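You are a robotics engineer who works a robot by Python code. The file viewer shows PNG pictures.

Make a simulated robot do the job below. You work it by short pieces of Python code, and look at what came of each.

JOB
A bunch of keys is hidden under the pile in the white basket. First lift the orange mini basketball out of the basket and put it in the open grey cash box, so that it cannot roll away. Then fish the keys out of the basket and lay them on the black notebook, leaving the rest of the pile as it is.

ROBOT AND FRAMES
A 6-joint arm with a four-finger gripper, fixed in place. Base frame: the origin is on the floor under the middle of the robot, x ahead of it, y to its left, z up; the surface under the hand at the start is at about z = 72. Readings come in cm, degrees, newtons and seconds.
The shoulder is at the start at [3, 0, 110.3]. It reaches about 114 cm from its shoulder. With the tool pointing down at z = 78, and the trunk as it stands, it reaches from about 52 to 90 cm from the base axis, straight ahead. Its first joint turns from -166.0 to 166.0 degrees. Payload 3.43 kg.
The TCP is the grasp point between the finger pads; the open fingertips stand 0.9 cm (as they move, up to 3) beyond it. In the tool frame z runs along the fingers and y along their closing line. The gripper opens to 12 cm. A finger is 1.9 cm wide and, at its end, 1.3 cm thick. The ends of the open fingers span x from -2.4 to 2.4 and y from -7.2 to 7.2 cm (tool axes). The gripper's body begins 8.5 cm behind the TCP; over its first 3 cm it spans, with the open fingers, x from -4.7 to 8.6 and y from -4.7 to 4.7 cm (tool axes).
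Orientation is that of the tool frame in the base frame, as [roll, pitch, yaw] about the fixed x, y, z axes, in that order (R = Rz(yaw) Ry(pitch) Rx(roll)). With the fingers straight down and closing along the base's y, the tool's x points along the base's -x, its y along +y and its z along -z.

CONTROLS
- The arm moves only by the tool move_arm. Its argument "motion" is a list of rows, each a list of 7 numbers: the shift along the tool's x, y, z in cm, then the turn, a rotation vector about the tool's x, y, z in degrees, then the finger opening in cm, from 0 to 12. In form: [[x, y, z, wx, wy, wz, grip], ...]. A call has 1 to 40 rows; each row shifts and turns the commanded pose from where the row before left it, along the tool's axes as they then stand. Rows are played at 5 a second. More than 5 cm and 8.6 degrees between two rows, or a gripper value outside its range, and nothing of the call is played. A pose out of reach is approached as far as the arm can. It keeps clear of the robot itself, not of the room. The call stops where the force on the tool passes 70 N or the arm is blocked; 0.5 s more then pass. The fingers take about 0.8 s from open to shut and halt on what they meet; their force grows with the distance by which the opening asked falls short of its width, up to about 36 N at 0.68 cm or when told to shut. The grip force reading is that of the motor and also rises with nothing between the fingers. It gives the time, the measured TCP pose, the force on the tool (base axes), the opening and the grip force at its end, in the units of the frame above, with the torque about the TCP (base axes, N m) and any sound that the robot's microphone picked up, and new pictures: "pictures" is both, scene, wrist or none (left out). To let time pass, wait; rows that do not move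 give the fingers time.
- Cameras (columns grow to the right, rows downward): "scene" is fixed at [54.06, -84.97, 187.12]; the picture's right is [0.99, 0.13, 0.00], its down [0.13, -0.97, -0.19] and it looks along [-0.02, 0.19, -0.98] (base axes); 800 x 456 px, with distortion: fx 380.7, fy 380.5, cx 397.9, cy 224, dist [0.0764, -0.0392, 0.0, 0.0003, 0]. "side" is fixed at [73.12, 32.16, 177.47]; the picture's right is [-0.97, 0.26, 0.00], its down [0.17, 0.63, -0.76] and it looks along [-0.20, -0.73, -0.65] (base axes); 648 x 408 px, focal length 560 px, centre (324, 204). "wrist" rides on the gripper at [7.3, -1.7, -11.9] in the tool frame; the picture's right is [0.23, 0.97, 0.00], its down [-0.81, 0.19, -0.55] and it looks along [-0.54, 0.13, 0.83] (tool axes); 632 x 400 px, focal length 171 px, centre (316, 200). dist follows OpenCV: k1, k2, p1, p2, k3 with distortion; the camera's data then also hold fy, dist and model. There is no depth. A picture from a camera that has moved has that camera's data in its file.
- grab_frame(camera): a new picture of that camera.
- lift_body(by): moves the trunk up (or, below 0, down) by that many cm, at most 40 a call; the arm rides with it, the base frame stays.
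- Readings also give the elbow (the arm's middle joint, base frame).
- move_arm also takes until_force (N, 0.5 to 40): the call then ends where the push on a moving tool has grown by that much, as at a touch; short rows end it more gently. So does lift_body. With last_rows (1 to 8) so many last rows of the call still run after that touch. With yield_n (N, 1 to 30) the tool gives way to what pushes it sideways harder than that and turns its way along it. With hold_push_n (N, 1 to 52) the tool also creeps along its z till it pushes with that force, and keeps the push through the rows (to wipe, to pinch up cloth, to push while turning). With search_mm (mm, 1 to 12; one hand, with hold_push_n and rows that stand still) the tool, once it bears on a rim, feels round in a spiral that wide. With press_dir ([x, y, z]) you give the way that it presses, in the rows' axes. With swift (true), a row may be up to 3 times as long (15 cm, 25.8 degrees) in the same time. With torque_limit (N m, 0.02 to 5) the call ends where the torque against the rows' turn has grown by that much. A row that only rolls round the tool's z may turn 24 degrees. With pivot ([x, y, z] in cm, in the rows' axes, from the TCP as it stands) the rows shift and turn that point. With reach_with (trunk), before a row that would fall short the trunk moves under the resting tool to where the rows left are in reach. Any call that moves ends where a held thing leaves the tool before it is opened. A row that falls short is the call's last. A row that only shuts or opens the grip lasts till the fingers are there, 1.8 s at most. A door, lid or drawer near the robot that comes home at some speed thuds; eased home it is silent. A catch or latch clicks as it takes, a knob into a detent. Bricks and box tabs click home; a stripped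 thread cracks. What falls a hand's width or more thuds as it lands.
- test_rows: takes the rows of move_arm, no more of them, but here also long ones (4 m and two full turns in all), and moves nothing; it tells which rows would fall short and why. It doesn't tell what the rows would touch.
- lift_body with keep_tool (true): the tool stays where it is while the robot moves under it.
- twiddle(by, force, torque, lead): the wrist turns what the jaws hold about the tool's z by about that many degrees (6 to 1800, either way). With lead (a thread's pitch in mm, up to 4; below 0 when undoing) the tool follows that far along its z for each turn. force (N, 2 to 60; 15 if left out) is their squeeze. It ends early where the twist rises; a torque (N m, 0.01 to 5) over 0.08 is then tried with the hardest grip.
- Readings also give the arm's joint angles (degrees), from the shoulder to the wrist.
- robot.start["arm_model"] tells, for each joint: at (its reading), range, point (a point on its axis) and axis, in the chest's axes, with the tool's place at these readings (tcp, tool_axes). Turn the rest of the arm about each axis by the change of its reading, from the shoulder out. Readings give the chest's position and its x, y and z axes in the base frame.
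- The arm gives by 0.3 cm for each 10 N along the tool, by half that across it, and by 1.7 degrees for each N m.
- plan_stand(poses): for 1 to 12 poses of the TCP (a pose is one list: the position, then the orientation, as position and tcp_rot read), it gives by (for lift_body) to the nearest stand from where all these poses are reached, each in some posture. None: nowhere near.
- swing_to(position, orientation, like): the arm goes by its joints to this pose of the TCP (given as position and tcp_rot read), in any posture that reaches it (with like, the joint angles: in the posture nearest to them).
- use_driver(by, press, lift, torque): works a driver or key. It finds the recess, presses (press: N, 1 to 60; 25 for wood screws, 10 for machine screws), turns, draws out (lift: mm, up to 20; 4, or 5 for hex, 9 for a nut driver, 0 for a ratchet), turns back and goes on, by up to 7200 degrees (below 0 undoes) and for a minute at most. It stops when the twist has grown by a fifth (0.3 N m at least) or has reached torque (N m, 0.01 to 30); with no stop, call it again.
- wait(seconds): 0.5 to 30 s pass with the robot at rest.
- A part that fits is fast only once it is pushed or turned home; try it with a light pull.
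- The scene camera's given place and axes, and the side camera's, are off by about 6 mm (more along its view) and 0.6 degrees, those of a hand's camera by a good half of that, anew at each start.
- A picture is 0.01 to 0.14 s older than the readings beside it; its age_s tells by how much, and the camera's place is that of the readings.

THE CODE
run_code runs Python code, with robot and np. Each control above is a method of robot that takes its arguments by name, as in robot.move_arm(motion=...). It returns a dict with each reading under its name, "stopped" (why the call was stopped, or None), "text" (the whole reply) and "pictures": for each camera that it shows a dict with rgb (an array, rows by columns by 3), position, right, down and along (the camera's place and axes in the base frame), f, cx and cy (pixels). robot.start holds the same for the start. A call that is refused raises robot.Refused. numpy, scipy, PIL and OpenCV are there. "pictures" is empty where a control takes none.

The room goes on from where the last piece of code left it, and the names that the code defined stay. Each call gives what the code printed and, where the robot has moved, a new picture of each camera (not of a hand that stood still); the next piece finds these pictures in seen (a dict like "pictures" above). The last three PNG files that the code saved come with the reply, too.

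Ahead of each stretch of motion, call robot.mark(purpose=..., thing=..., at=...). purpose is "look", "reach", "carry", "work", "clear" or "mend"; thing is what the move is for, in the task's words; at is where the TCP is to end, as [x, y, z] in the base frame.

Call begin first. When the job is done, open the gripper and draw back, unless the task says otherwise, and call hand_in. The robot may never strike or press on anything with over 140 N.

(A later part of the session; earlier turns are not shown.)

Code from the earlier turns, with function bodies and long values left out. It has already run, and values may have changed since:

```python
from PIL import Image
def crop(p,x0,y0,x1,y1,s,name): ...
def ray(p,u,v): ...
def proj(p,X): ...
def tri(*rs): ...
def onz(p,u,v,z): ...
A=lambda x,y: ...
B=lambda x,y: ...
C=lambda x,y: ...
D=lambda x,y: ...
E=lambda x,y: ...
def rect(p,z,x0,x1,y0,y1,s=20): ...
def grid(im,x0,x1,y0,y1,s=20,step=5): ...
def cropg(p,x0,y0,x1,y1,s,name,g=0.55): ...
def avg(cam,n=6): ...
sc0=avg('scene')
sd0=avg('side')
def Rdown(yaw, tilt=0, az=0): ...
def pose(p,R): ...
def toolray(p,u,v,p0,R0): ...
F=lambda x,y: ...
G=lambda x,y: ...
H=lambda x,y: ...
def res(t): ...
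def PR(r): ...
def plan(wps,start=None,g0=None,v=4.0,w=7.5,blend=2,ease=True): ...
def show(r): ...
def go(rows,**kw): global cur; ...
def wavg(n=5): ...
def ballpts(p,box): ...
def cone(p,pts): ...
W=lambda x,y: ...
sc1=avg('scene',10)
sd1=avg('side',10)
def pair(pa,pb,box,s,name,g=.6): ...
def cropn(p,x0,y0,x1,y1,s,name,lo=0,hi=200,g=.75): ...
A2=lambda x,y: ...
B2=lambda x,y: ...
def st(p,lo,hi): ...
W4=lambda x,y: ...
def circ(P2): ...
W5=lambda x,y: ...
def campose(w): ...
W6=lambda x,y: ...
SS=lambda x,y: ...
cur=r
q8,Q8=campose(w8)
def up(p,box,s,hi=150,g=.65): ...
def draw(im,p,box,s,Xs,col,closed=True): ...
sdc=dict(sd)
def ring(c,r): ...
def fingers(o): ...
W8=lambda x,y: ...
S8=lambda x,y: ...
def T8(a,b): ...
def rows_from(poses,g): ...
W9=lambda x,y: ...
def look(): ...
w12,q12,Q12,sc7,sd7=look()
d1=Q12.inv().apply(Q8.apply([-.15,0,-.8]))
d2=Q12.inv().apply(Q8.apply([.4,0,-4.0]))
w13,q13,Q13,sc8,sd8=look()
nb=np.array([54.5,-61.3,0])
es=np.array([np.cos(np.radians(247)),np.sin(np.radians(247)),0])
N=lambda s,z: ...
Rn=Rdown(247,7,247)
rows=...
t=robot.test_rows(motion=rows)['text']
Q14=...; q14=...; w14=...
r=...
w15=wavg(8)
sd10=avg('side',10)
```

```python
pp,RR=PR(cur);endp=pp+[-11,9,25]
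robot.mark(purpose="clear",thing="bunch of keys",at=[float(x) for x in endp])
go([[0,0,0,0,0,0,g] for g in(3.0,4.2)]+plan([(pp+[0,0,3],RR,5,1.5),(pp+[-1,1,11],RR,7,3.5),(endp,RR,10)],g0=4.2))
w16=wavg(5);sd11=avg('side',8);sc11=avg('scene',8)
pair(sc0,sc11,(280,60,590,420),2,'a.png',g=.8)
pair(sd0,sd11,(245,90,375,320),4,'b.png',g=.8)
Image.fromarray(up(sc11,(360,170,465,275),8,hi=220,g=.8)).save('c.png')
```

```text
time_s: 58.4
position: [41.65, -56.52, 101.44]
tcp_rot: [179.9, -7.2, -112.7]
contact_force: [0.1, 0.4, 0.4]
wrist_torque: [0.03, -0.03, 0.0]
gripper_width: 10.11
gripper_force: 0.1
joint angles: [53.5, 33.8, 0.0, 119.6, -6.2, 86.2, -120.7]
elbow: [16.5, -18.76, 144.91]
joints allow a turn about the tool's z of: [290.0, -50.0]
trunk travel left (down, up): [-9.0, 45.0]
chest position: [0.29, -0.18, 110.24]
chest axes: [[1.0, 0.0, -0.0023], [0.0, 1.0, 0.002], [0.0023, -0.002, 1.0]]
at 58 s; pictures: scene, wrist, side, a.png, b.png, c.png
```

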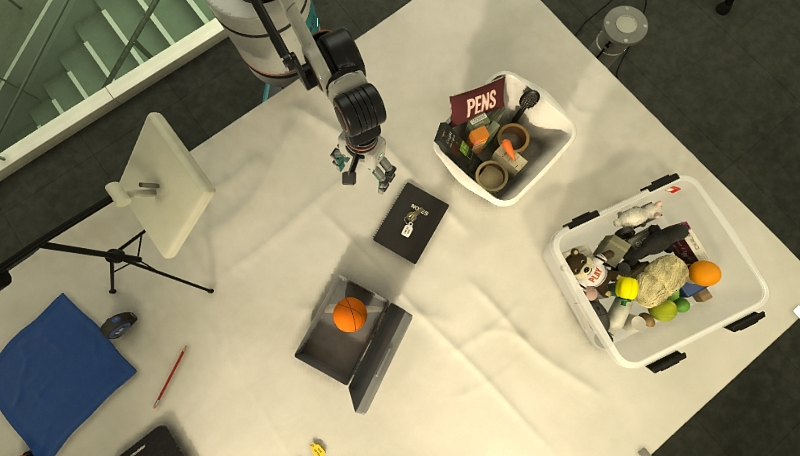

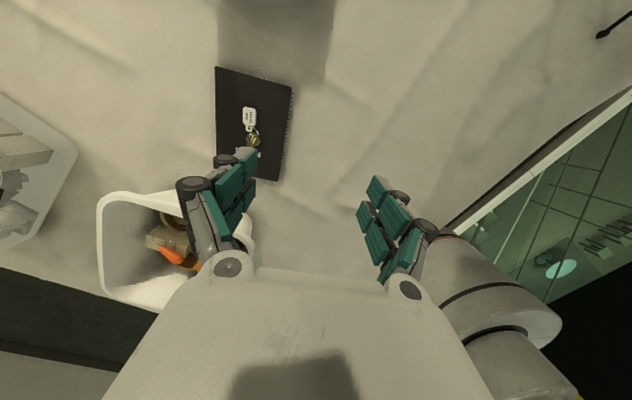

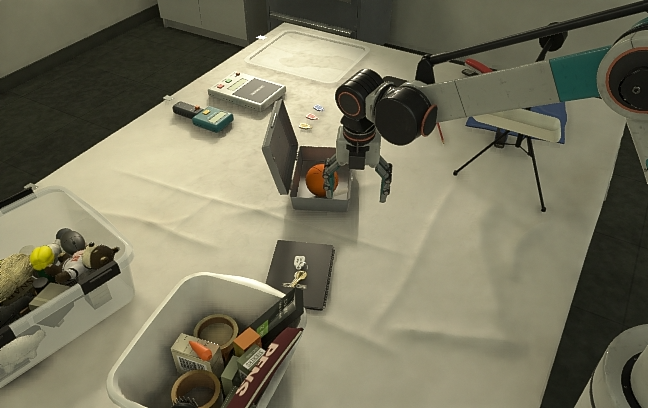

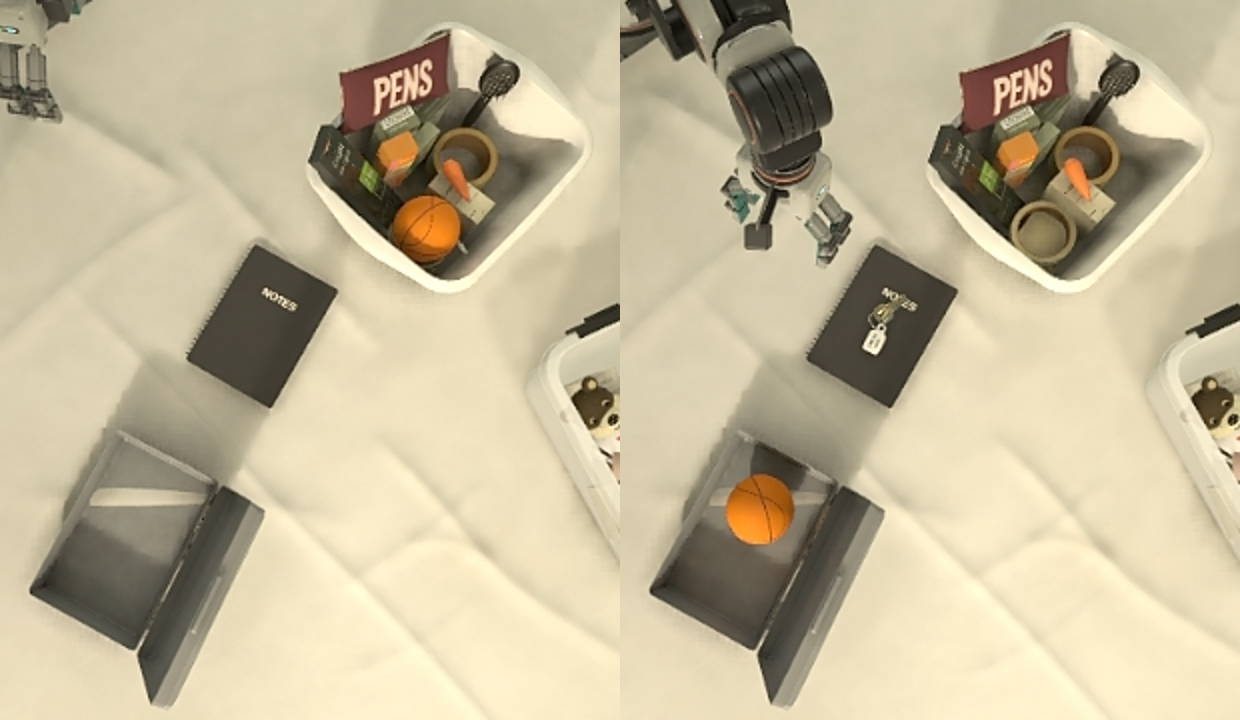

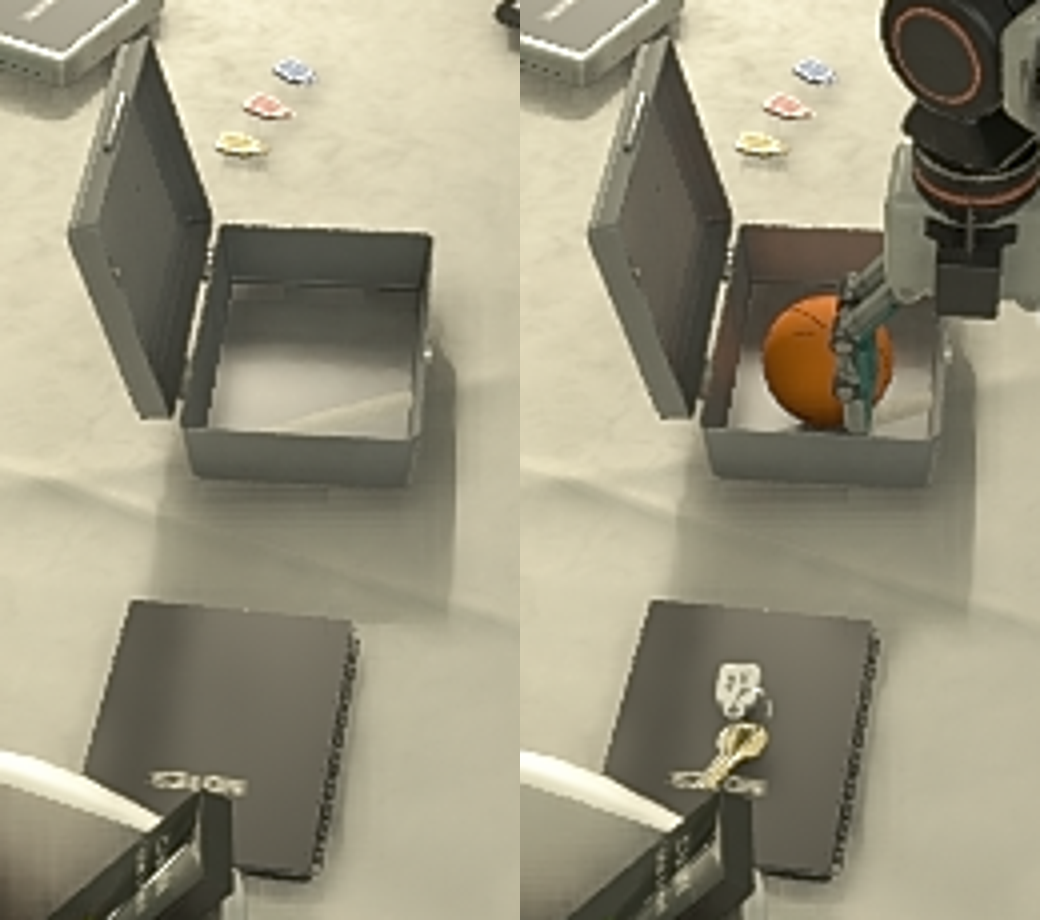

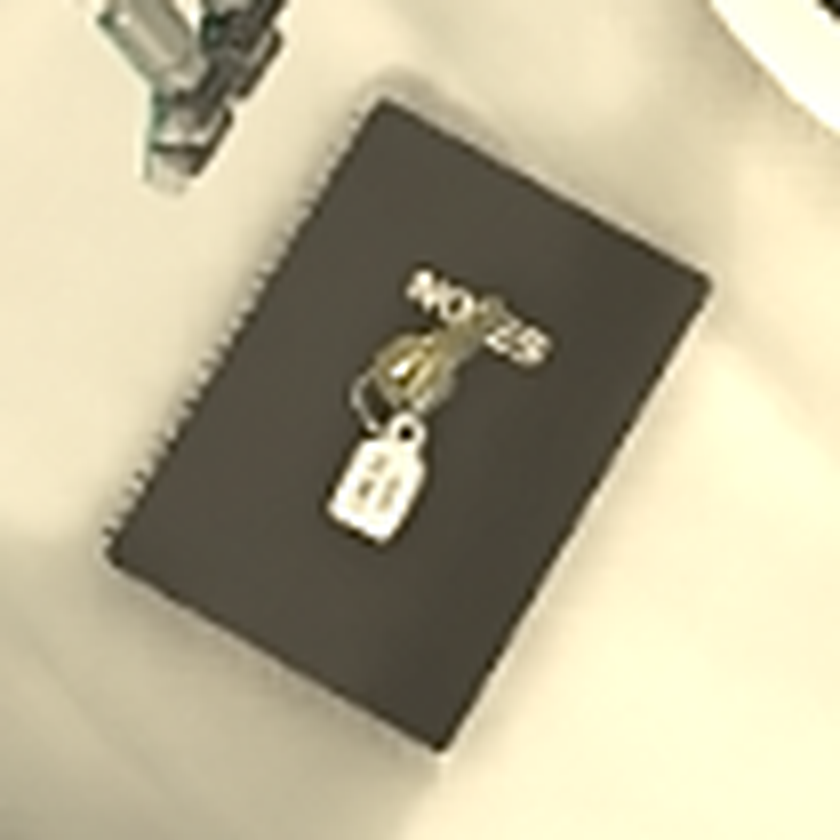

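Request:
hand_in()

```text
Handed in.
```

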